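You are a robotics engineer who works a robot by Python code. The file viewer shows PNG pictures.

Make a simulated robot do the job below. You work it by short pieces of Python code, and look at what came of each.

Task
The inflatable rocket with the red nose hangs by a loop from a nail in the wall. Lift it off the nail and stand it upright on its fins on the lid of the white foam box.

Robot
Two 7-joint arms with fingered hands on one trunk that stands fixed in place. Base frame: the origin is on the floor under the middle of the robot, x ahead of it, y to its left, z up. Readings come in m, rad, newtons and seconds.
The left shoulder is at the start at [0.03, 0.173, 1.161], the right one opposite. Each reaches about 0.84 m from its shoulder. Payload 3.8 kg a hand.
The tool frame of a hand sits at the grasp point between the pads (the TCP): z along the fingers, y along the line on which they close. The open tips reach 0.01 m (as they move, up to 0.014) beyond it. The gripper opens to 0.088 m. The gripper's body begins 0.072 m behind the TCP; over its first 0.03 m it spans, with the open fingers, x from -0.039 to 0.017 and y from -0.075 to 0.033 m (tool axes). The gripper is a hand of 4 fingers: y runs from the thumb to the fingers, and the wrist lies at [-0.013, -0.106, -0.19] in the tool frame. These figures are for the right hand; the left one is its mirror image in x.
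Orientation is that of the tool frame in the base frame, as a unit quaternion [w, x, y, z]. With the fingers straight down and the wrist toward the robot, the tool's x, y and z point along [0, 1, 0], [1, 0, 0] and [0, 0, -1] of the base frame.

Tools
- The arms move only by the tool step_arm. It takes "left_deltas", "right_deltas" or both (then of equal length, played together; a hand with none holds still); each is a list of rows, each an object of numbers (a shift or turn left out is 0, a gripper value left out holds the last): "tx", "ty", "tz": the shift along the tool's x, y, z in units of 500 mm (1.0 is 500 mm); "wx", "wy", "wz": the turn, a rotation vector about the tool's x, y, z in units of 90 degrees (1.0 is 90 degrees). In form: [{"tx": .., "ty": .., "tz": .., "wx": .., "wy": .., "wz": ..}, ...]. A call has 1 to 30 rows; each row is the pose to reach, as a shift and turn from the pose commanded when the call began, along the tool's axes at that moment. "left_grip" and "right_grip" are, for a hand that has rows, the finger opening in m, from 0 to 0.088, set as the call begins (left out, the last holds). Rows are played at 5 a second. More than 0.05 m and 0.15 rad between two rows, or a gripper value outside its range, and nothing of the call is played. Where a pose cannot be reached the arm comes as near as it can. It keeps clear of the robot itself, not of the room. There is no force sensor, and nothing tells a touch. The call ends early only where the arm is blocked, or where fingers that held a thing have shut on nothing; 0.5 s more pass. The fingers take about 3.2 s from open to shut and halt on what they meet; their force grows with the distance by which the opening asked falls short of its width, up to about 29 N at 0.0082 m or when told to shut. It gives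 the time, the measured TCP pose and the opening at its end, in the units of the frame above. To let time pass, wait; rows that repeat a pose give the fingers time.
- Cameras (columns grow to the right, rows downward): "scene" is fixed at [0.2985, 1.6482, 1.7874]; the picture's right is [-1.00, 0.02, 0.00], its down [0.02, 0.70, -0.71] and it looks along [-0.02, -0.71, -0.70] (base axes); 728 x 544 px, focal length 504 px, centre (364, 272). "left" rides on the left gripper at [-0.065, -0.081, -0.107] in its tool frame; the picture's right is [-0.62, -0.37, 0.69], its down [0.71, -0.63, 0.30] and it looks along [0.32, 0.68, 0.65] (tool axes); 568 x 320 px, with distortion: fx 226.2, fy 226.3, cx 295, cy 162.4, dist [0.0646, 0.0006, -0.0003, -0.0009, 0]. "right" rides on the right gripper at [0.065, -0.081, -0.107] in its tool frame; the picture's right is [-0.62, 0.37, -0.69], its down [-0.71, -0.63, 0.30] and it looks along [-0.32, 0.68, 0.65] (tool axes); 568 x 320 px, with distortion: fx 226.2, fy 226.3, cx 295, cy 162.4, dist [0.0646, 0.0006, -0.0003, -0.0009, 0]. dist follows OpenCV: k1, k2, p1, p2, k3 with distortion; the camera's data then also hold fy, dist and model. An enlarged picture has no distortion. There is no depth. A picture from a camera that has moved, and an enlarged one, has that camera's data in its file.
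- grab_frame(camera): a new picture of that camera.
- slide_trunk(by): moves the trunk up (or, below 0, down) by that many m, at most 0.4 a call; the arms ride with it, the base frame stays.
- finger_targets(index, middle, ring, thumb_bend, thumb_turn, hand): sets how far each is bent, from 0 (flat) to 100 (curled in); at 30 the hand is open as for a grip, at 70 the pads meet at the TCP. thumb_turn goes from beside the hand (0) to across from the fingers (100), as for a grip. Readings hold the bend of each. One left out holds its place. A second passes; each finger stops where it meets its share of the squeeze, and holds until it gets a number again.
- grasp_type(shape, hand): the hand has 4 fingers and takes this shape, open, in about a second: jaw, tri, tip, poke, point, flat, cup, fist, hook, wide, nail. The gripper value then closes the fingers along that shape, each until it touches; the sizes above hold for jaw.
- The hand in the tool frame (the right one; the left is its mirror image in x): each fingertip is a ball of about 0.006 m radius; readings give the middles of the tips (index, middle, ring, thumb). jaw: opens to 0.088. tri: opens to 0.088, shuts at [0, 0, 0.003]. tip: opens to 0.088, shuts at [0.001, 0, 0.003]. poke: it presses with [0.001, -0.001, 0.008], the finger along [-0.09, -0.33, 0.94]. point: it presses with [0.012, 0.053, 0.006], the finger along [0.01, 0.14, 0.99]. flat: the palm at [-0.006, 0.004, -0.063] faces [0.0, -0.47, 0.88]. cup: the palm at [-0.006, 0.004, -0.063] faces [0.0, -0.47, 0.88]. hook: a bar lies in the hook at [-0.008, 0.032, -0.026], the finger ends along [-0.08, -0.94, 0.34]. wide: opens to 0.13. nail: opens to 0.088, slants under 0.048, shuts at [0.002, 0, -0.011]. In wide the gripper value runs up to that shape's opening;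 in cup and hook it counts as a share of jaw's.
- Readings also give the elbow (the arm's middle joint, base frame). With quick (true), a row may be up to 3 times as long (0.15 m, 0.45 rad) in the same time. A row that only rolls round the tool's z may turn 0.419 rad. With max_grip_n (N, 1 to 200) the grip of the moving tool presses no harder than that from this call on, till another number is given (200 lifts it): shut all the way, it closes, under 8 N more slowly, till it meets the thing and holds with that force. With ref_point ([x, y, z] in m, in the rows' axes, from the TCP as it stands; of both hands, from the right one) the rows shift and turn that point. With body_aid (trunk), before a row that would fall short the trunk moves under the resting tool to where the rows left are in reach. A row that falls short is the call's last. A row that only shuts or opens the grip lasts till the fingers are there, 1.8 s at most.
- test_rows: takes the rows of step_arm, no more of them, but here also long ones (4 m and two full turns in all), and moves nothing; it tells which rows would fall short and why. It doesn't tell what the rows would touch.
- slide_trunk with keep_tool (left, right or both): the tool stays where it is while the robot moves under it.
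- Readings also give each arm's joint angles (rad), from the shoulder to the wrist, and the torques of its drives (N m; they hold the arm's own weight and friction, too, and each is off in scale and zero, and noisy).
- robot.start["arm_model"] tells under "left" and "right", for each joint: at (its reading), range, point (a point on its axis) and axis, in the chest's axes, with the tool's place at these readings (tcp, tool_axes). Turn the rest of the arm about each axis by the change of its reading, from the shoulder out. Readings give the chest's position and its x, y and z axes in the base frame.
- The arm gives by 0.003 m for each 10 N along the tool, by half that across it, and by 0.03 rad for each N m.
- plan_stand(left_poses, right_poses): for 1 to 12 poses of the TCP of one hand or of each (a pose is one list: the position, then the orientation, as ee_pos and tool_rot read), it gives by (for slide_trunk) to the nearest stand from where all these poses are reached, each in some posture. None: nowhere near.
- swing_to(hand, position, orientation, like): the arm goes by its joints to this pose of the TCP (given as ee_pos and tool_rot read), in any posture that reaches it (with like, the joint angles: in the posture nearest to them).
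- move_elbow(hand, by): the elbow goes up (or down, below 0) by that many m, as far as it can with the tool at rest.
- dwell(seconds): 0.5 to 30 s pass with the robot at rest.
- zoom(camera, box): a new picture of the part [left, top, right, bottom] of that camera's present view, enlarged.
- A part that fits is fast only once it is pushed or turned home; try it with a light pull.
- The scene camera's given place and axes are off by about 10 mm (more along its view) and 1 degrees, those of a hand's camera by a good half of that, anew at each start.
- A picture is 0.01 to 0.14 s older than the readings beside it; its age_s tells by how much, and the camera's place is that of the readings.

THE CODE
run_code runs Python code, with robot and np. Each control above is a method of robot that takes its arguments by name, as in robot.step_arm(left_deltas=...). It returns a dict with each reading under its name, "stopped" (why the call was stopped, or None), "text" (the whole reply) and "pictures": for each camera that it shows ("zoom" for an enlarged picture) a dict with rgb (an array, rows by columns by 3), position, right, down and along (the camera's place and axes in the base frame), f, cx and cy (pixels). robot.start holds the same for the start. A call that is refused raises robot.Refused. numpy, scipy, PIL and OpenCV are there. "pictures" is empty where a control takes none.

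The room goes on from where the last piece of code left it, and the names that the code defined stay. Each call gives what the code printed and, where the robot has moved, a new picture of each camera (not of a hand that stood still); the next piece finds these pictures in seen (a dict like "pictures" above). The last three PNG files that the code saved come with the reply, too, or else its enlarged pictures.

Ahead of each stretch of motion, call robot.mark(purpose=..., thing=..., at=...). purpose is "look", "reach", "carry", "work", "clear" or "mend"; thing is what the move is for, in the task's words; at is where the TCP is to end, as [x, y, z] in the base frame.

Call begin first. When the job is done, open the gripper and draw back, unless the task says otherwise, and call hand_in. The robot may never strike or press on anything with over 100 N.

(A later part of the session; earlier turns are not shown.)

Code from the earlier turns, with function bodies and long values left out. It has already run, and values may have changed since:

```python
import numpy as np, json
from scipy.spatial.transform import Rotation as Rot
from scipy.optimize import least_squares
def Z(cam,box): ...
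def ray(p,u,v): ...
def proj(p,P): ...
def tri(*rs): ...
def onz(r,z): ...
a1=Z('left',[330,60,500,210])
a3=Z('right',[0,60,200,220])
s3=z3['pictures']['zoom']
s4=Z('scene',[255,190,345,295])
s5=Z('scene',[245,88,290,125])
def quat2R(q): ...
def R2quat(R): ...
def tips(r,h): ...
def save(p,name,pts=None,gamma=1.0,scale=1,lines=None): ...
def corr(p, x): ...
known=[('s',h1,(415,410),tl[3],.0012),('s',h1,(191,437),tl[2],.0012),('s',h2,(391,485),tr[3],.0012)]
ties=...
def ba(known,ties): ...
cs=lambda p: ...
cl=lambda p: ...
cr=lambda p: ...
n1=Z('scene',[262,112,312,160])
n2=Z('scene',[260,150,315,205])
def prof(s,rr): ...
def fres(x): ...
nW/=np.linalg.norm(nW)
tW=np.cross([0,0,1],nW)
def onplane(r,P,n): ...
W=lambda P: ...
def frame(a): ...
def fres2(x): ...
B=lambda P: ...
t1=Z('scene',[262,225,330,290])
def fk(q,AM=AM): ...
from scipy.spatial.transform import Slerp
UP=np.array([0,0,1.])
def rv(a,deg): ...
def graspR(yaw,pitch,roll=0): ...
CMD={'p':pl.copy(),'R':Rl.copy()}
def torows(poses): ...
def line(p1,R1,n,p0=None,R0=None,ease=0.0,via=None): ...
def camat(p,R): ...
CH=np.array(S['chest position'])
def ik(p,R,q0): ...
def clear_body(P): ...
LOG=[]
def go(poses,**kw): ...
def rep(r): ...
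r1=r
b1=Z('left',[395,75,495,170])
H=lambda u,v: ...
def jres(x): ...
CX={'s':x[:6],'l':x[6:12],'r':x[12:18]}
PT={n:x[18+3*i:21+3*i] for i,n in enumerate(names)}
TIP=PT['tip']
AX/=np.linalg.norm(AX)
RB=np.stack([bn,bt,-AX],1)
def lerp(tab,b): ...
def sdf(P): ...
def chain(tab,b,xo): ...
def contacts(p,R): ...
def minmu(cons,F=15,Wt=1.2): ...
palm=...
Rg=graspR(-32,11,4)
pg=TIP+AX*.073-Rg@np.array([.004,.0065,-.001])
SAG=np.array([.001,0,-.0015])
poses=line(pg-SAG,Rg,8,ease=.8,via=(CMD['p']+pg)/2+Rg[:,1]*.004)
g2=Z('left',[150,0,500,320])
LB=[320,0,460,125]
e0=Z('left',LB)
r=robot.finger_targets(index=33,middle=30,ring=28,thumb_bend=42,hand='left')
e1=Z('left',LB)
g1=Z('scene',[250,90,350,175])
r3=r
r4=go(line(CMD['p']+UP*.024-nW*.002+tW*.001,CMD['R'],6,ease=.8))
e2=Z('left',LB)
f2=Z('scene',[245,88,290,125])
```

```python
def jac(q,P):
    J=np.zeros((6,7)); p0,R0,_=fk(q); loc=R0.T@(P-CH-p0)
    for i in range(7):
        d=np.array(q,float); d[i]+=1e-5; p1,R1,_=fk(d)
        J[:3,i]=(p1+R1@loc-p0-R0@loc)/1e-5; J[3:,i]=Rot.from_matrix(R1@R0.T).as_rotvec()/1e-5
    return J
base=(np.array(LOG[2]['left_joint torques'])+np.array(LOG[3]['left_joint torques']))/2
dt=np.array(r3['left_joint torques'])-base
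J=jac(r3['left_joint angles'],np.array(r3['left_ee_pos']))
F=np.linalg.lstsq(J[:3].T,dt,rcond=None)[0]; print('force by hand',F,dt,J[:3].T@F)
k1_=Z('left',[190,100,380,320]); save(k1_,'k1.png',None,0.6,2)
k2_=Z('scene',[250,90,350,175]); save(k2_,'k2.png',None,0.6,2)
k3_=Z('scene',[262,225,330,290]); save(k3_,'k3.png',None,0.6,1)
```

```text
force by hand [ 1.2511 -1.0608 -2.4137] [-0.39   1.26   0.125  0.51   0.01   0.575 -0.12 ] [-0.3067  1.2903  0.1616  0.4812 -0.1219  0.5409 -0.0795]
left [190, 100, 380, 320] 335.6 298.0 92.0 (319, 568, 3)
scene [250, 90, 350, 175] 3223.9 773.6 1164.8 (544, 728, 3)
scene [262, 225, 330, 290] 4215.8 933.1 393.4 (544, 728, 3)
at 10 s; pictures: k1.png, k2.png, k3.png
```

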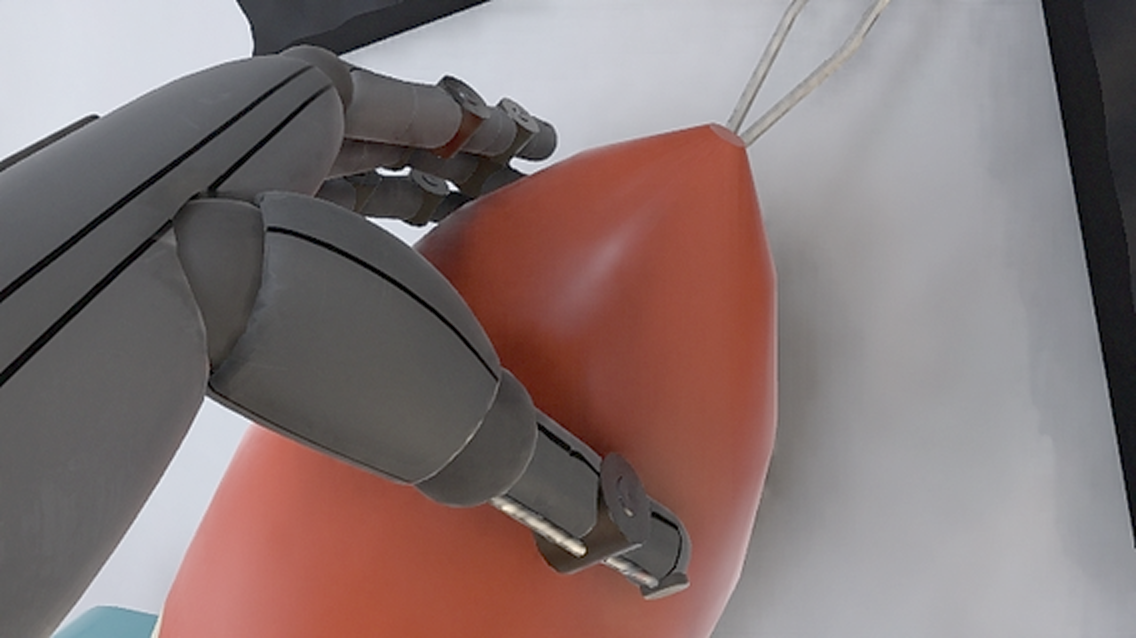

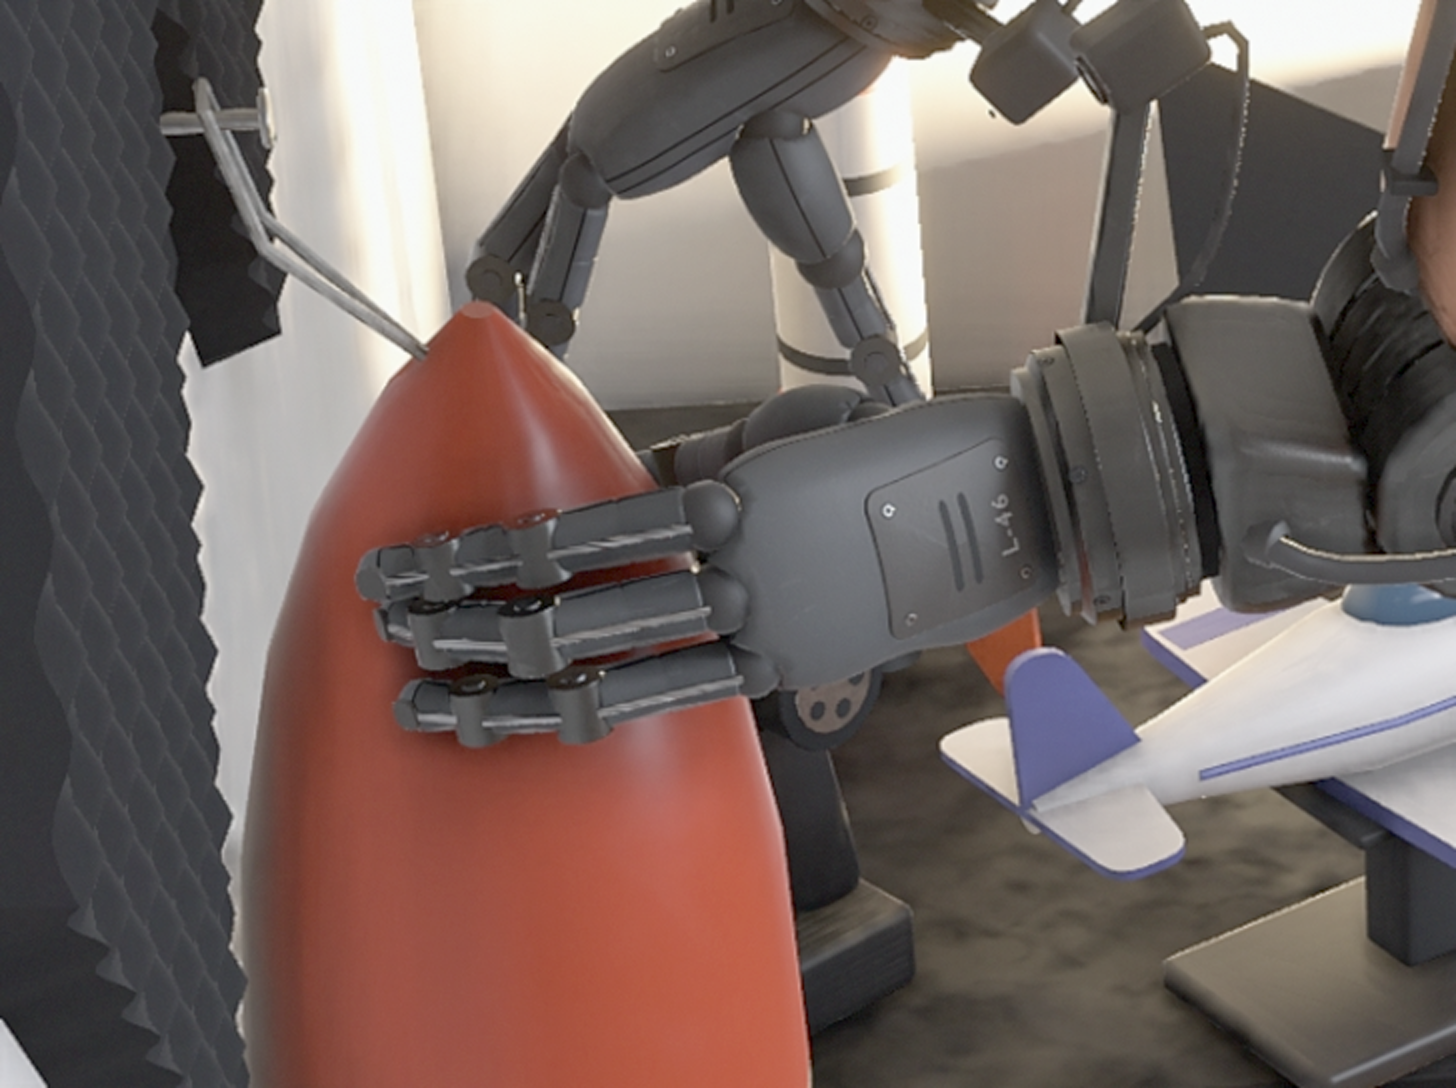

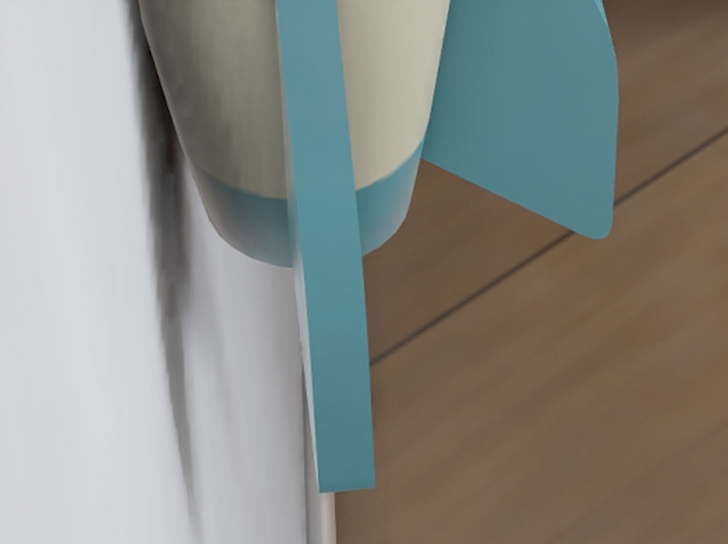

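```python
def bez(ctrl,u):
    c=[np.array(x,float) for x in ctrl]
    while len(c)>1: c=[(1-u)*a+u*b for a,b in zip(c,c[1:])]
    return c[0]
sm=lambda u:3*np.clip(u,0,1)**2-2*np.clip(u,0,1)**3
def curve(ctrl,R0,R1,n,ra=0,rb=1,ease=.7):
    sl=Slerp([0,1],Rot.from_matrix([R0,R1])); out=[]
    for i in range(1,n+1):
        u=i/n; v=(1-ease)*u+ease*sm(u)
        out.append((bez(ctrl,v),sl(float(min(1,sm((u-ra)/(rb-ra))))).as_matrix()))
    return out
Rf=graspR(2,4,0); pf=TIP+RB@np.array([-.067,0,-.42]); pref=pf-Rf[:,2]*.10
p0=CMD['p']; print(pf,pref)
path1=curve([p0,p0-CMD['R'][:,2]*.15,pref+np.array([-.01,.04,.2]),pref],CMD['R'],Rf,24,.25,1)
hp=np.array([(0,-.06,-.004),(-.005,.07,-.012),(.023,.07,-.012),(.03,.02,-.06),(-.065,-.081,-.107)])
q=np.array(r4['left_joint angles'])
for p,R in path1[1::2]+[(pf,Rf)]:
    q=ik(p,R,q); pts=fk(q)[2]+CH; print(p,q.round(2),pts[3].round(2),pts[5].round(2),sdf(p+hp@R.T)[0].min().round(3))
print(robot.test_rows(left_deltas=torows(path1+[(pf,Rf)]))['text'].split('\n')[0])
for turn in (0,25,45,70):
    p1=pf+UP*.024;p2=p1-nW*.04
    Rp=rv(UP,turn)@graspR(2,0,0); p4=np.array([.14,.70,.454+.1])-Rp[:,2]*.067; p3=p4+UP*.08
    pp=path1[3::4]+[(pf,Rf),(p1,Rf),(p2,Rf)]+curve([p2,np.array([.36,.5,.72]),p3],Rf,Rp,12)+[(p4,Rp)]
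    print(turn,robot.test_rows(left_deltas=torows(pp))['text'].split('\n')[0])
    print(robot.plan_stand(left_poses=[list(map(float,p))+R2quat(R) for p,R in [(pref,Rf),(pf,Rf),(p2,Rf),(p3,Rp),(p4,Rp),(p4-Rp[:,2]*.1,Rp)]])['text'].split('\n')[0])
```

```text
[0.4753 0.3254 0.6974] [0.3766 0.311  0.7044]
[0.4966 0.3327 1.0795] [ 0.52  0.5  -0.05  2.38 -0.34 -1.3   1.16] [0.19 0.35 1.38] [0.28 0.32 1.1 ] 0.024
[0.4745 0.3419 1.079 ] [ 0.56  0.48 -0.08  2.43 -0.41 -1.34  1.18] [0.18 0.36 1.38] [0.26 0.33 1.1 ] 0.036
[0.4495 0.3507 1.071 ] [ 0.62  0.48 -0.11  2.48 -0.49 -1.4   1.19] [0.17 0.37 1.38] [0.23 0.34 1.09] 0.051
[0.4256 0.3569 1.0518] [ 0.67  0.54 -0.14  2.51 -0.54 -1.5   1.18] [0.18 0.38 1.36] [0.21 0.34 1.07] 0.061
[0.4053 0.359  1.02  ] [ 0.73  0.68 -0.15  2.52 -0.54 -1.67  1.13] [0.2  0.4  1.32] [0.19 0.33 1.03] 0.077
[0.3902 0.3567 0.9765] [ 0.77  0.88 -0.13  2.49 -0.5  -1.85  1.08] [0.22 0.42 1.26] [0.18 0.31 0.99] 0.088
[0.3805 0.3506 0.9245] [ 0.82  1.11 -0.08  2.4  -0.43 -2.01  1.05] [0.24 0.42 1.19] [0.17 0.28 0.93] 0.098
[0.3755 0.3419 0.8685] [ 1.06  1.35  0.14  2.24 -0.55 -2.01  0.82] [0.19 0.45 1.1 ] [0.18 0.26 0.87] 0.104
[0.3739 0.3322 0.8137] [ 1.15  1.57  0.23  2.06 -0.6  -2.01  0.75] [0.17 0.44 1.03] [0.18 0.23 0.82] 0.108
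[0.3743 0.323  0.7653] [ 1.17  1.74  0.26  1.86 -0.6  -2.01  0.77] [0.16 0.41 0.98] [0.19 0.2  0.77] 0.111
[0.3755 0.3156 0.7277] [ 1.17  1.87  0.28  1.68 -0.58 -1.99  0.81] [0.16 0.38 0.95] [0.2  0.19 0.73] 0.116
[0.3766 0.311  0.7044] [ 1.16  1.94  0.29  1.57 -0.57 -1.96  0.84] [0.15 0.37 0.93] [0.2  0.18 0.71] 0.12
[0.4753 0.3254 0.6974] [ 1.01  1.97  0.45  1.29 -0.47 -1.73  0.83] [0.19 0.34 0.94] [0.3  0.19 0.7 ] 0.032
every row is in reach
0 left hand would fall short: row 19, 20, 21, 22 (row 19: joint 2 at its end (1 is at the shoulder); short by 0.007 m and 0.0 rad; the last pose is in reach with the trunk moved by -0.15 m; with body_aid the robot looks for a place from which the rows are in reach)
by: None
25 left hand would fall short: row 22 (row 22: joint 2 at its end (1 is at the shoulder); short by 0.076 m and 0.0 rad; the last pose is in reach with the trunk moved by -0.15 m; with body_aid the robot looks for a place from which the rows are in reach)
by: None
45 left hand would fall short: row 22 (row 22: joint 2 at its end (1 is at the shoulder); short by 0.065 m and 0.0 rad; the last pose is in reach with the trunk moved by -0.15 m; with body_aid the robot looks for a place from which the rows are in reach)
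by: -0.1
70 left hand would fall short: row 22 (row 22: joint 2 at its end (1 is at the shoulder); short by 0.079 m and 0.0 rad; the last pose is in reach with the trunk moved by -0.15 m; with body_aid the robot looks for a place from which the rows are in reach)
by: None
at 10 s; pictures: scene
```

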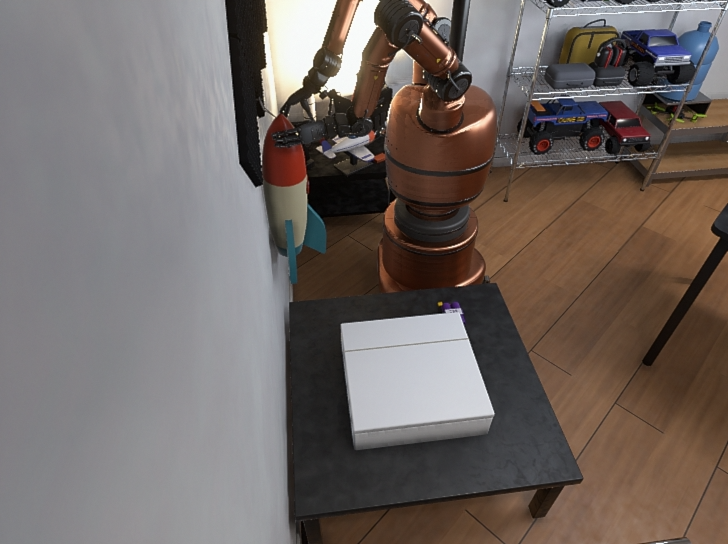

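```python
Rpre=graspR(-4,4,0); pref=pf-Rf[:,2]*.09
path1=curve([p0,p0-CMD['R'][:,2]*.13,pref+np.array([0,.04,.2]),pref],CMD['R'],Rpre,22,.3,1)
hp=np.array([(0.01,-.063,-.006),(-.005,.07,-.012),(.023,.07,-.012),(.03,.02,-.06),(-.065,-.081,-.107)])
print([sdf(p+hp@R.T)[0].min().round(3) for p,R in path1])
t=robot.test_rows(left_deltas=torows(path1))['text'].split('\n')[0]; print(t); assert t.startswith('every')
robot.mark(purpose='mend',thing='inflatable rocket',at=pref.tolist())
r=robot.finger_targets(index=16,middle=14,ring=15,thumb_bend=18,hand='left'); rep(r)
r5=go(path1)
m1=Z('scene',[255,190,375,295]); save(m1,'m1.png',None,0.6,2)
m2=Z('scene',[245,88,290,125]); save(m2,'m2.png',None,0.7,1)
```

```text
[np.float64(0.02), np.float64(0.023), np.float64(0.028), np.float64(0.035), np.float64(0.041), np.float64(0.047), np.float64(0.051), np.float64(0.059), np.float64(0.062), np.float64(0.068), np.float64(0.071), np.float64(0.076), np.float64(0.08), np.float64(0.085), np.float64(0.09), np.float64(0.094), np.float64(0.099), np.float64(0.103), np.float64(0.107), np.float64(0.111), np.float64(0.114), np.float64(0.115)]
every row is in reach
stopped None t 11.7 pos [0.5122 0.327  1.0762] err [ 0.0006  0.0011 -0.001 ] [-0.04  0.16  0.11]
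  left_gripper_width 0.1091
  left_bend [15.0, 17.0, 15.0, 17.0, 100.0]
  left_fingertips [[-0.0064, 0.0655, -0.0062], [0.0088, 0.0685, -0.0017], [0.0243, 0.0673, -0.0071], [0.0091, -0.0573, -0.0029]]
  left_joint angles [0.492, 0.525, -0.03, 2.346, -0.29, -1.283, 1.148]
  left_joint torques [-2.79, -10.76, 1.74, -2.45, -0.24, -0.85, -0.06]
  left_elbow [0.1955, 0.3503, 1.3741]
  chest position [0.0004, 0.0005, 1.1621]
stopped None t 16.7 pos [0.387  0.3124 0.7026] err [ 0.0006 -0.     -0.0011] [ 0.07  0.3  -0.05]
  left_gripper_width 0.1088
  left_bend [15.0, 14.0, 15.0, 18.0, 100.0]
  left_fingertips [[-0.0064, 0.0655, -0.0062], [0.0087, 0.0729, -0.0039], [0.0243, 0.0673, -0.0071], [0.0091, -0.0573, -0.0029]]
  left_joint angles [1.288, 1.934, 0.349, 1.581, -0.778, -1.796, 0.74]
  left_joint torques [-1.34, -7.48, 2.4, 2.0, -0.54, -0.7, -0.1]
  left_elbow [0.1233, 0.3814, 0.9255]
  chest position [0.0004, 0.0005, 1.1619]
scene [255, 190, 375, 295] 2609.8 617.9 424.8 (544, 728, 3)
scene [245, 88, 290, 125] 7406.1 1782.8 2705.3 (544, 728, 3)
at 17 s; pictures: scene, left, m1.png, m2.png
```

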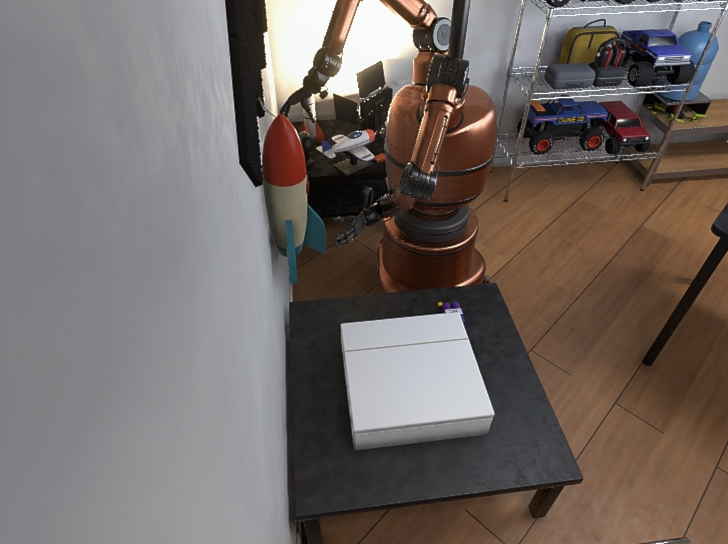

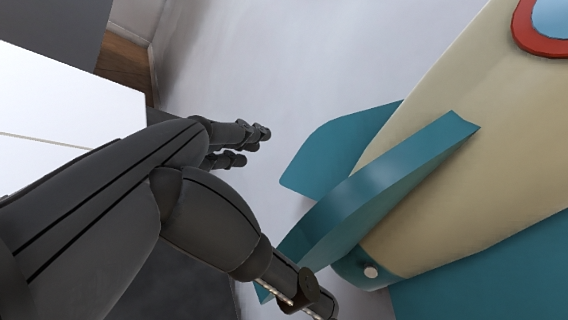

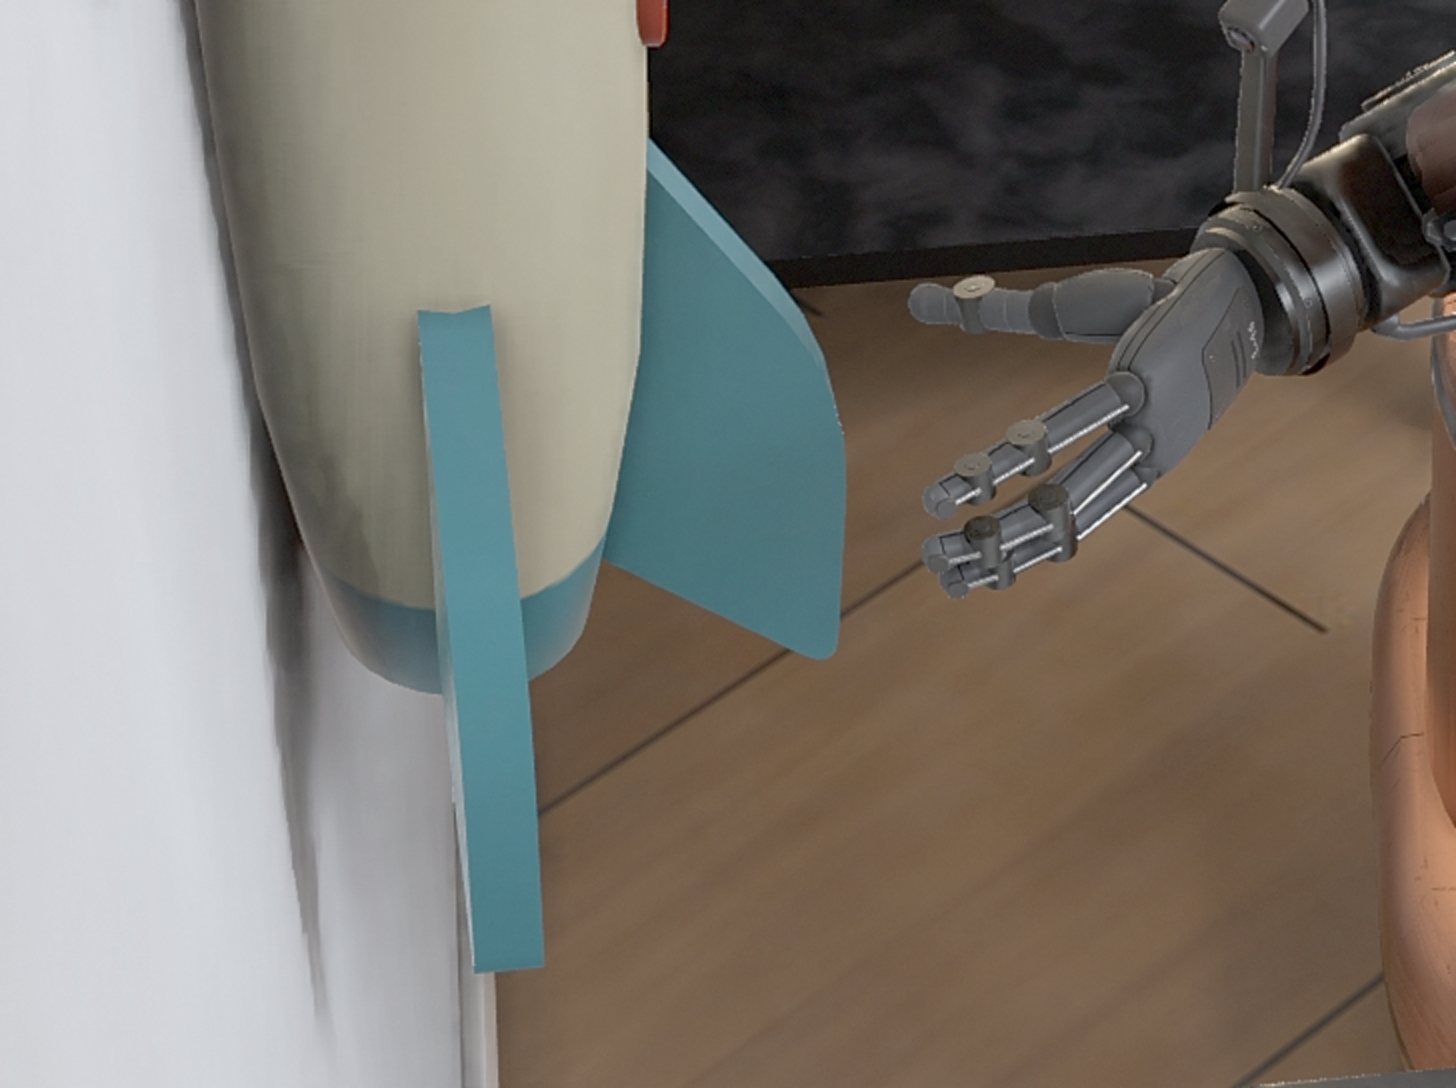

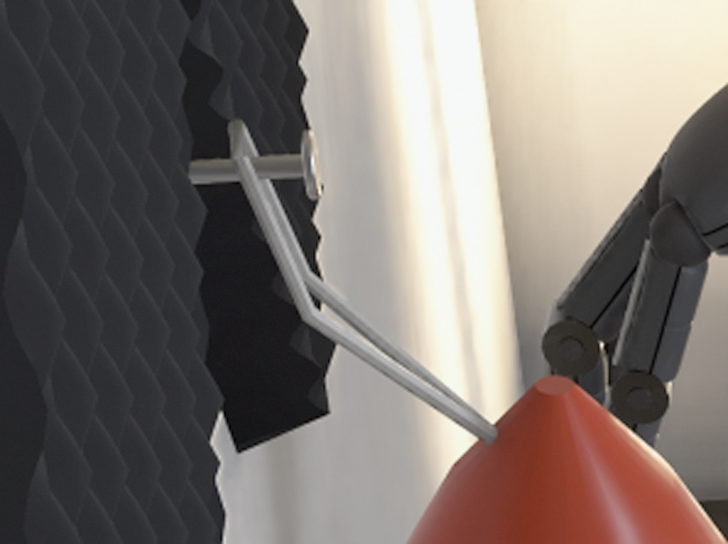

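```python
L5=seen['left']
u1=Z('left',[330,90,500,220]); save(u1,'u1.png',None,0.6,2)
u2=Z('left',[240,160,420,320]); save(u2,'u2.png',None,0.6,2)
u3=Z('left',[0,30,180,170]); save(u3,'u3.png',None,1.3,2)
```

```text
left [330, 90, 500, 220] 559.3 -1.2 177.3 (319, 568, 3)
left [240, 160, 420, 320] 464.7 213.9 4.8 (319, 568, 3)
left [0, 30, 180, 170] 534.4 665.4 301.2 (319, 568, 3)
at 17 s; pictures: u1.png, u2.png, u3.png
```

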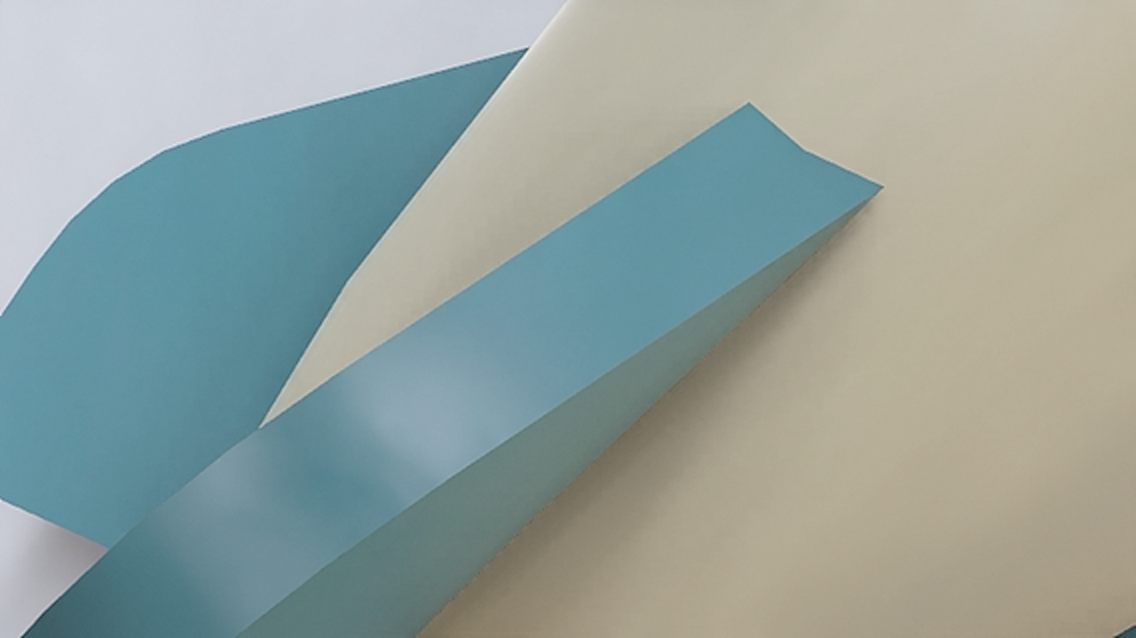

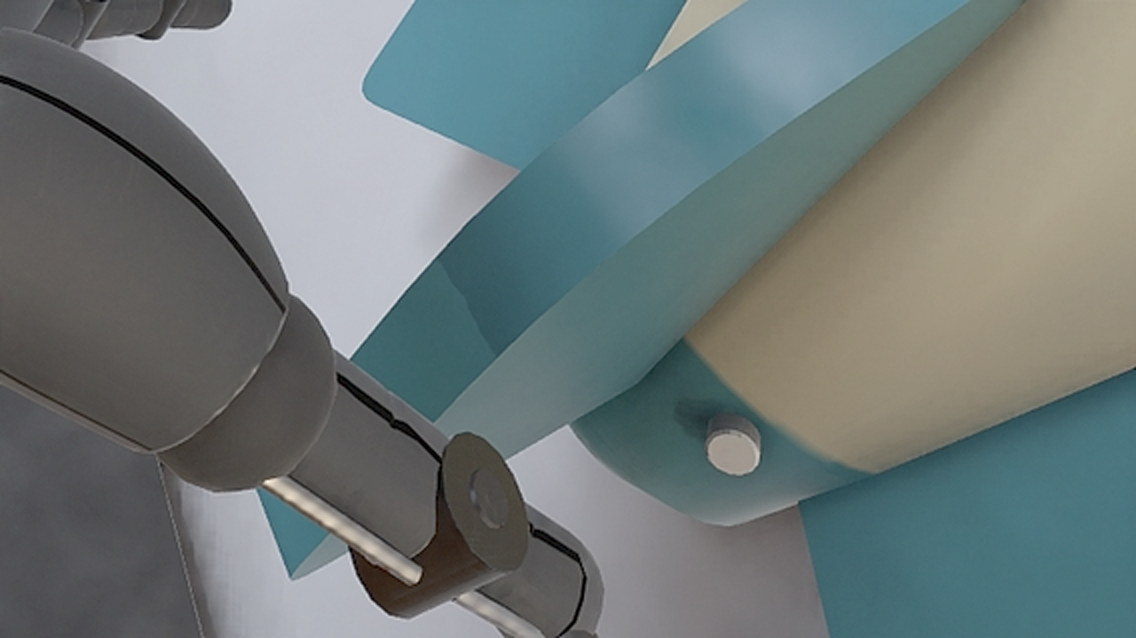

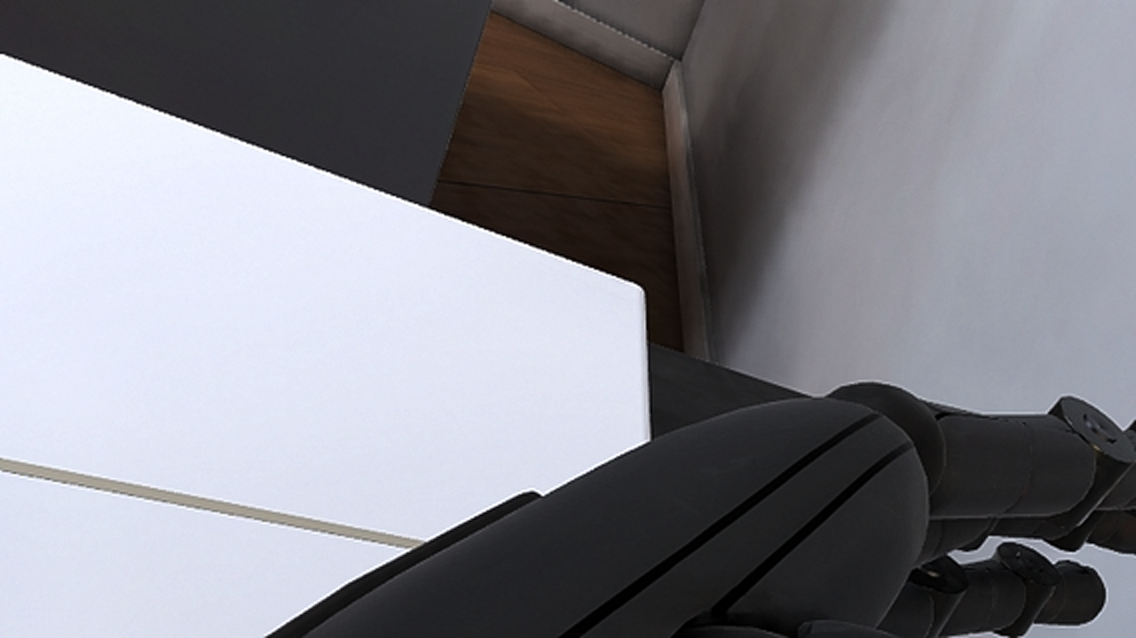

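```python
for uv,P in zip([(942,497),(940,552),(958,580),(930,303)],tips(r5,'left')): known.append(('s',m1,H(*uv),P,.0012))
def model(m):
    h,a1_,s1_,a2_,s2_,a3_,s3_,a4_,v1,v2,v3,p1_,p2_,k1,k2,k3,c1_,c2_,c3_,hf=m
    D=dict(tip=(0,0,0),ftL=(-a1_,hf,-s1_),ftR=(-a1_,-hf,-s1_),ltB=(h,a2_,-s2_),ltF=(-h,a2_,-s2_),rtB=(h,-a2_,-s2_),rtF=(-h,-a2_,-s2_),
      ffL=(-a3_,hf,-s3_),ffR=(-a3_,-hf,-s3_),lfB=(h,a4_,-s3_),lfF=(-h,a4_,-s3_),rfB=(h,-a4_,-s3_),rfF=(-h,-a4_,-s3_),valve=(v1,v2,v3),port=(-p1_,0,-p2_),
      k1=(k1,k2,k3),k2=(k1,-k2,k3),c1=(c1_,c2_,c3_),c2=(c1_,-c2_,c3_))
    return {k:np.array(v,float) for k,v in D.items()}
m0=np.array([.011,.066,.302,.072,.302,.124,.518,.149,-.045,-.033,-.455,.0714,.237,.0447,.0083,.02,.0548,.0074,.05,.011])
OBS=[[('tip','s',n1,H(622,82)),('tip','l',b1,H(379,549)),('k1','s',s5,(336,326)),('k1','l',b1,H(457,309)),('k2','s',s5,(338,285)),('k2','l',b1,H(573,388)),
 ('c1','s',s5,(270,170)),('c1','l',b1,H(635,101)),('c2','s',s5,(273,131)),('c2','l',b1,H(750,163)),
 ('tip','l',e0,H(350,516)),('k1','l',e0,H(494,337)),('k2','l',e0,H(607,399)),('c2','l',e0,H(772,157)),
 ('ffL','s',s4,(487,340)),('ffL','l',a1,H(793,569)),('ffR','l',a1,H(830,537)),('lfF','s',t1,H(653,995)),('lfB','s',t1,H(540,998)),('lfF','l',a1,(214,305.5)),('rfF','l',a1,(410,96.5)),('rfF','r',a3,(227,245)),
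 ('valve','l',a1,(346,181.5)),('valve','r',a3,(25,157)),('port','s',n2,H(1141,735)),('port','l',a1,(275.5,137.5)),
 ('ltB','s',s4,(274,160)),('ltF','s',s4,(310,159)),('ftL','l',a1,H(575,368)),('ftR','l',a1,H(617,321)),('rtF','r',a3,(133,69)),('rtB','r',a3,(173,46))],
 [('ftL','l',u1,H(749,102)),('ftR','l',u1,H(884,186)),('lfF','l',u2,H(364,96)),('ffR','l',u2,H(293,580)),('valve','l',u2,H(732,452)),
 ('ltB','s',m1,H(418,310)),('ltF','s',m1,H(490,305)),('lfB','s',m1,H(476,972)),('lfF','s',m1,H(544,967)),('ffL','s',m1,H(831,655)),
 ('tip','s',m2,(554,385)),('k1','s',m2,(308,314)),('k2','s',m2,(311,279)),('c1','s',m2,(238,156)),('c2','s',m2,(236,124))]]
STAT={k:list(ties[k]) for k in ['boxc','tape','tablec','head']}
STAT['head']+=[('l',e0,H(694,143)),('l',e1,H(698,156)),('l',e2,H(575,345))]
STAT['boxf']=[('s',s3,(175,350)),('l',u3,H(642,287))]
sn=list(STAT); NS=len(sn); RW=np.stack([nW,tW,UP],1)
def pose(v): return v[:3],RW@Rot.from_rotvec(v[3:6]).as_matrix()
def sig(n,c,dist): return np.hypot(.0007 if c=='s' else .0005+.002*dist,.001 if n[:2] in('ff','lf','rf') else 0)
def gres(x):
    cx={'s':x[:6],'l':x[6:12],'r':x[12:18]}; r=[]; cache={}
    def rr_(c,p,uv):
        if id(p) not in cache: cache[id(p)]=corr(p,cx[c])
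        return ray(cache[id(p)],*uv)
    r+=list(x[:3]/.012)+list(x[3:6]/np.array([.008,.008,.015]))
    for c in 'lr': r+=list(cx[c][:3]/.008)+list(cx[c][3:]/.005)
    for c,p,uv,P,s in known:
        o,d=rr_(c,p,uv); r+=list(np.cross(P-o,d)/s)
    pts={n:x[18+3*i:21+3*i] for i,n in enumerate(sn)}
    for n in sn:
        for c,p,uv in STAT[n]:
            o,d=rr_(c,p,uv); r+=list(np.cross(pts[n]-o,d)/(sig(n,c,np.linalg.norm(pts[n]-o))*(1 if n=='head' else 1.5)))
    r+=[(pts['boxc']-pts['tape'])[2]/.0015,(pts['boxc']-pts['boxf'])[2]/.001]
    k=18+3*NS; M=model(x[k:k+20]); k+=20
    for e,ob in enumerate(OBS):
        T,R=pose(x[k+6*e:k+6*e+6])
        for n,c,p,uv in ob:
            o,d=rr_(c,p,uv); P=T+R@M[n]; r+=list(np.cross(P-o,d)/sig(n,c,np.linalg.norm(P-o)))
    return np.array(r)
v0=np.r_[TIP,0,-.074,0]
X0=np.concatenate([CX['s'],CX['l'],CX['r']]+[tri(*[ray(corr(p,CX[c]),*uv) for c,p,uv in STAT[n]])[0] for n in sn]+[m0,v0,v0])
sol=least_squares(gres,X0,x_scale=.01); x=sol.x; print(sol.cost,len(sol.fun)); print(x[:18].reshape(3,6))
sd=np.sqrt(np.diag(np.linalg.inv(sol.jac.T@sol.jac))); print(sd[:18].reshape(3,6))
CX={'s':x[:6],'l':x[6:12],'r':x[12:18]}; ST={n:x[18+3*i:21+3*i] for i,n in enumerate(sn)}; print(ST)
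k=18+3*NS; M=model(x[k:k+20]); print(M); V0=x[k+20:k+26]; V1=x[k+26:k+32]
for v in (V0,V1): print(v[:3],np.degrees(v[3:]))
print(sd[-6:])
T1,R1=pose(V1)
for uv in [(646,175),(720,255),(790,335),(820,375),(843,437),(846,480),(842,560),(838,645),(822,660),(700,603),(607,560)]:
    print((onplane(ray(cs(m1),*H(*uv)),T1+R1@M['ftL'],R1[:,1])-T1)@R1)
for uv in [(970,10),(830,100),(690,192),(595,270),(497,358),(437,425),(635,385),(510,457)]:
    print('L',(onplane(ray(cl(u2),*H(*uv)),T1+R1@M['ftR'],R1[:,1])-T1)@R1)
```

```text
37.38965513815073 263
[[ 0.008  -0.0054 -0.0013 -0.0046  0.0024 -0.0026]
 [ 0.0013  0.0181  0.0008 -0.0002  0.0008  0.0014]
 [ 0.0021 -0.0014 -0.0051 -0.0012 -0.0019 -0.0008]]
[[0.0022 0.0021 0.0019 0.0035 0.0038 0.003 ]
 [0.0029 0.0024 0.0037 0.0007 0.0008 0.0009]
 [0.006  0.0044 0.0039 0.001  0.0012 0.0017]]
{'boxc': array([0.3665, 0.528 , 0.4519]), 'tape': array([0.3543, 0.6463, 0.4522]), 'tablec': array([0.5776, 0.3086, 0.3267]), 'head': array([0.5544, 0.336 , 1.1721]), 'boxf': array([0.3255, 0.9288, 0.4517])}
{'tip': array([0., 0., 0.]), 'ftL': array([-0.0653,  0.0107, -0.3139]), 'ftR': array([-0.0653, -0.0107, -0.3139]), 'ltB': array([ 0.0108,  0.0718, -0.3155]), 'ltF': array([-0.0108,  0.0718, -0.3155]), 'rtB': array([ 0.0108, -0.0718, -0.3155]), 'rtF': array([-0.0108, -0.0718, -0.3155]), 'ffL': array([-0.1238,  0.0107, -0.5224]), 'ffR': array([-0.1238, -0.0107, -0.5224]), 'lfB': array([ 0.0108,  0.1481, -0.5224]), 'lfF': array([-0.0108,  0.1481, -0.5224]), 'rfB': array([ 0.0108, -0.1481, -0.5224]), 'rfF': array([-0.0108, -0.1481, -0.5224]), 'valve': array([-0.0445, -0.0345, -0.4611]), 'port': array([-0.0717,  0.    , -0.239 ]), 'k1': array([0.0445, 0.008 , 0.02  ]), 'k2': array([ 0.0445, -0.008 ,  0.02  ]), 'c1': array([0.0548, 0.0072, 0.0503]),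 'c2': array([ 0.0548, -0.0072,  0.0503])}
[0.5109 0.332  1.1215] [-0.297  -4.3995 -0.8858]
[0.5166 0.3261 1.1231] [ 0.3975 -3.0747  3.5468]
[0.0008 0.0026 0.0015 0.0059 0.003  0.0089]
[-0.0645  0.0107 -0.3161]
[-0.087   0.0107 -0.3492]
[-0.1091  0.0107 -0.3833]
[-0.1187  0.0107 -0.4006]
[-0.1262  0.0107 -0.4272]
[-0.1271  0.0107 -0.4455]
[-0.1257  0.0107 -0.48  ]
[-0.1242  0.0107 -0.5177]
[-0.1187  0.0107 -0.5239]
[-0.0776  0.0107 -0.4936]
[-0.0471  0.0107 -0.4714]
L [-0.0847 -0.0107 -0.3494]
L [-0.1029 -0.0107 -0.3728]
L [-0.1198 -0.0107 -0.3956]
L [-0.126  -0.0107 -0.4152]
L [-0.1303 -0.0107 -0.4392]
L [-0.1286 -0.0107 -0.4606]
L [-0.0512 -0.0107 -0.469 ]
L [-0.0808 -0.0107 -0.4901]
at 17 s; pictures: none, as the robot has not moved
```

```python
Rf=np.stack([-R1[:,2],R1[:,1],R1[:,0]],1); pf=T1+R1@np.array([-.071,0,-.412])
SAG=np.array([.0006,0,-.001])
poses=line(pf-SAG,Rf,8,ease=.9)
t=robot.test_rows(left_deltas=torows(poses))['text'].split('\n')[0]; print(t,pf); assert t.startswith('every')
print([((p-T1)@R1).round(3) for p,R in poses])
robot.mark(purpose='reach',thing='inflatable rocket',at=pf.tolist())
r=robot.finger_targets(index=47,middle=45,ring=47,thumb_bend=47,hand='left'); rep(r)
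assert min(abs(t[1]) for t in r['left_fingertips'])>.025
r6=go(poses,max_grip_n=25)
m3=Z('scene',[265,190,365,295]); save(m3,'m3.png',proj(cs(m3),np.array([T1+R1@M[k] for k in ['ltB','ltF','lfB','lfF','ffL']])),0.6,2)
u4=Z('left',[130,60,480,320]); save(u4,'u4.png',proj(cl(u4),np.array([T1+R1@M[k] for k in ['ftL','ftR','valve']])),0.6,2)
```

```text
every row is in reach [0.4682 0.3199 0.7079]
[array([-0.149,  0.006, -0.412]), array([-0.139,  0.006, -0.412]), array([-0.127,  0.004, -0.412]), array([-0.112,  0.003, -0.411]), array([-0.098,  0.002, -0.411]), array([-0.085,  0.001, -0.411]), array([-0.076,  0.   , -0.411]), array([-0.072,  0.   , -0.411])]
stopped None t 18.0 pos [0.387  0.3124 0.7028] err [ 0.0006 -0.     -0.0009] [ 0.07  0.3  -0.05]
  left_gripper_width 0.065
  left_bend [39.0, 36.0, 37.0, 37.0, 100.0]
  left_fingertips [[-0.0052, 0.039, 0.004], [0.0091, 0.0419, 0.0063], [0.0233, 0.0423, 0.0033], [0.0065, -0.0403, 0.0024]]
  left_joint angles [1.288, 1.934, 0.349, 1.583, -0.778, -1.796, 0.74]
  left_joint torques [-1.4, -7.11, 2.41, 1.7, -0.59, -0.64, -0.06]
  left_elbow [0.1207, 0.3835, 0.9316]
  chest position [0.0004, 0.0005, 1.1619]
stopped None t 19.9 pos [0.4679 0.3187 0.7064] err [ 0.0003 -0.0012 -0.0025] [-0.15 -0.12 -0.05]
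  left_gripper_width 0.0476
  left_bend [47.0, 45.0, 47.0, 47.0, 100.0]
  left_fingertips [[-0.0054, 0.0316, 0.0033], [0.0105, 0.0347, 0.0031], [0.0228, 0.0311, -0.0003], [0.0054, -0.031, 0.0018]]
  left_joint angles [1.08, 2.059, 0.543, 1.234, -0.658, -1.765, 0.831]
  left_joint torques [-1.87, -8.23, 2.76, 1.13, -0.52, -0.75, -0.11]
  left_elbow [0.1761, 0.328, 0.9131]
  chest position [0.0005, 0.0004, 1.1617]
scene [265, 190, 365, 295] 2609.8 617.9 424.8 (544, 728, 3)
left [130, 60, 480, 320] 284.0 272.2 126.7 (319, 568, 3)
at 20 s; pictures: scene, left, m3.png, u4.png
```

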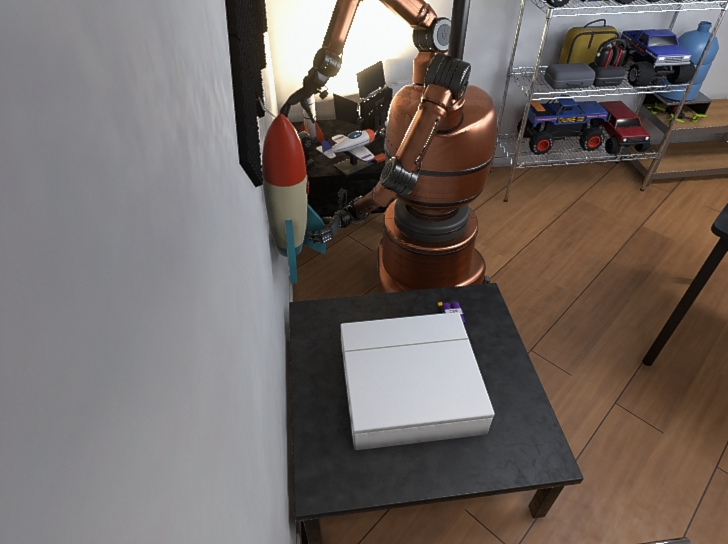

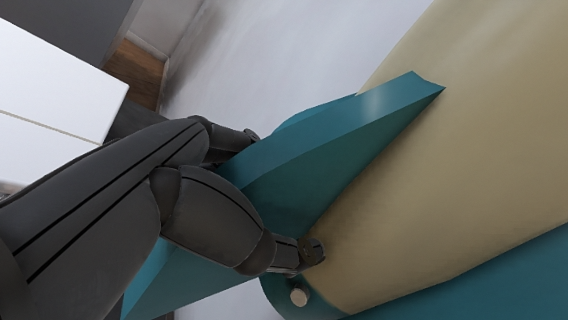

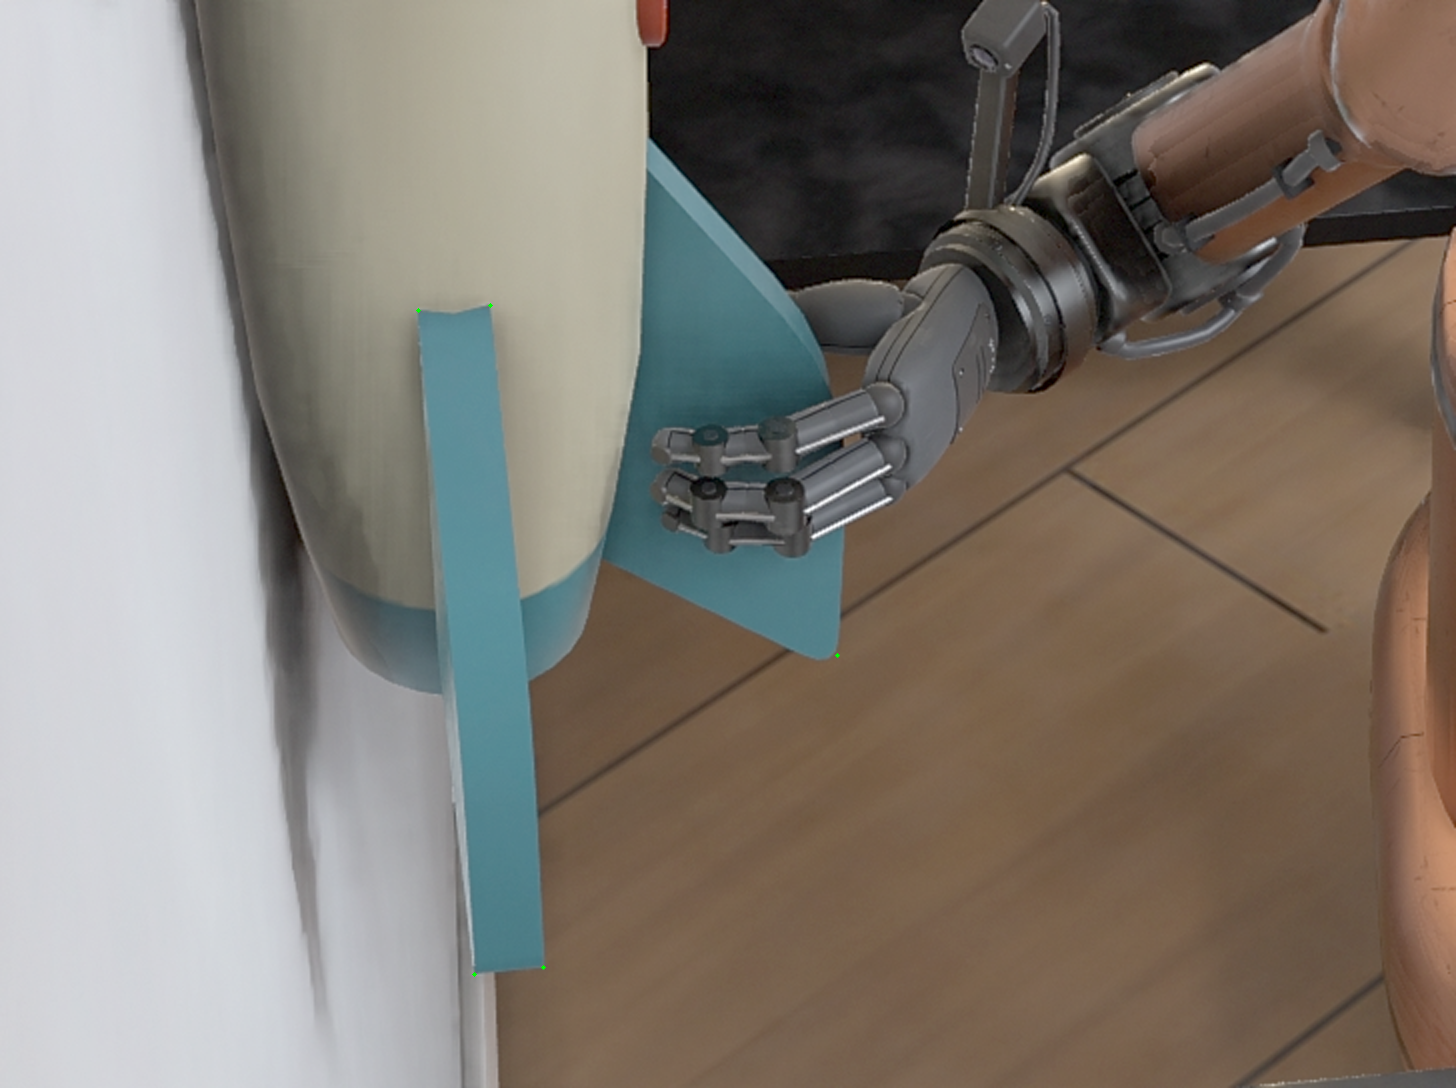

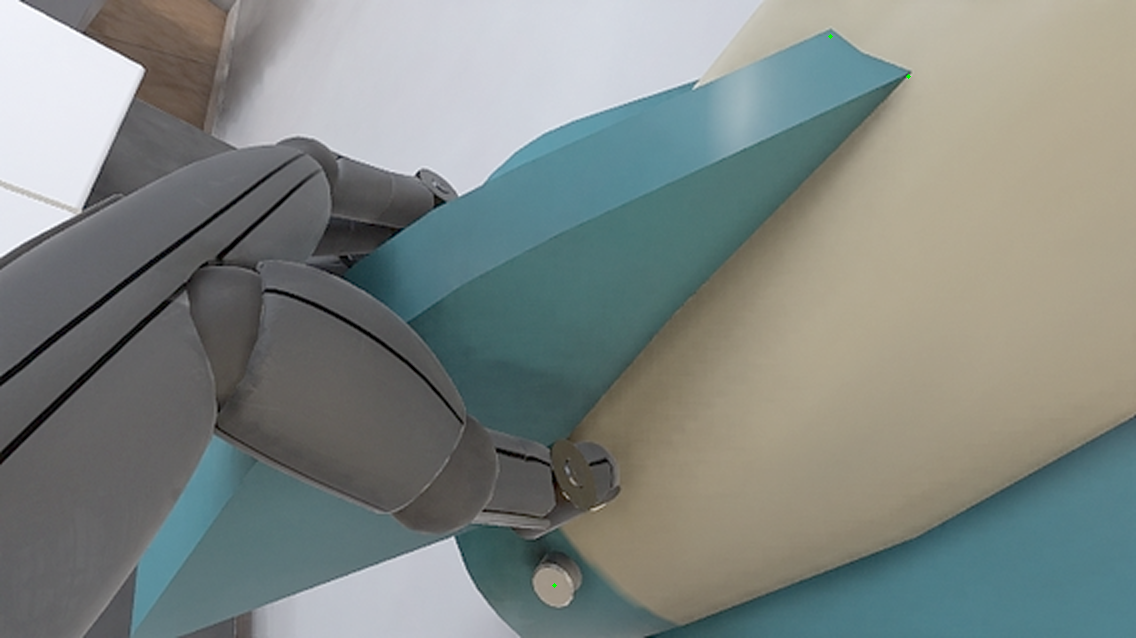

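```python
OBS[1]+=[('ftL','l',u4,H(831,29)),('ftR','l',u4,H(911,73)),('valve','l',u4,H(553,585))]
STAT['boxf']+=[('l',u4,H(144,68))]; STAT['tape']+=[('l',u4,H(79,211))]
r=go(line(CMD['p']+Rf[:,2]*.0028+Rf[:,1]*.0012+UP*.001,Rf,1))
r7=robot.finger_targets(index=72,middle=71,ring=66,thumb_bend=76,hand='left'); rep(r7)
m3=Z('scene',[265,190,365,295]); save(m3,'m3.png',proj(cs(m3),np.array([T1+R1@M[k] for k in ['ltB','ltF','lfB','lfF','ffL']])),0.6,2)
u5=Z('left',[130,60,480,320]); save(u5,'u5.png',proj(cl(u5),np.array([T1+R1@M[k] for k in ['ftL','ftR','valve']])),0.6,2)
m4=Z('scene',[245,88,290,125]); save(m4,'m4.png',None,0.7,1)
```

```text
stopped None t 20.4 pos [0.4712 0.3226 0.7072] err [ 0.001   0.001  -0.0028] [-0.16 -0.05 -0.04]
  left_gripper_width 0.0476
  left_bend [47.0, 45.0, 47.0, 47.0, 100.0]
  left_fingertips [[-0.0054, 0.0316, 0.0033], [0.0105, 0.0347, 0.0031], [0.0228, 0.0311, -0.0003], [0.0054, -0.031, 0.0018]]
  left_joint angles [1.079, 2.054, 0.546, 1.232, -0.654, -1.758, 0.829]
  left_joint torques [-2.51, -8.03, 3.04, 0.89, -0.57, -0.6, -0.04]
  left_elbow [0.1763, 0.3288, 0.9125]
  chest position [0.0005, 0.0005, 1.1618]
stopped None t 21.7 pos [0.4722 0.3209 0.7074] err [ 0.002  -0.0007 -0.0026] [ 0.01 -0.03 -0.04]
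  left_gripper_width 0.0148
  left_bend [56.0, 56.0, 57.0, 70.0, 100.0]
  left_fingertips [[-0.007, 0.0193, 0.0043], [0.0097, 0.0192, 0.0066], [0.0242, 0.0188, 0.0022], [0.0013, -0.01, 0.0031]]
  left_joint angles [1.077, 2.056, 0.546, 1.229, -0.654, -1.758, 0.827]
  left_joint torques [-2.68, -8.39, 3.33, 0.71, -0.72, -0.81, 0.07]
  left_elbow [0.176, 0.3294, 0.9165]
  chest position [0.0005, 0.0004, 1.1618]
scene [265, 190, 365, 295] 2609.8 617.9 424.8 (544, 728, 3)
left [130, 60, 480, 320] 284.0 272.2 126.7 (319, 568, 3)
scene [245, 88, 290, 125] 7406.1 1782.8 2705.3 (544, 728, 3)
at 22 s; pictures: scene, left, m3.png, u5.png, m4.png
```

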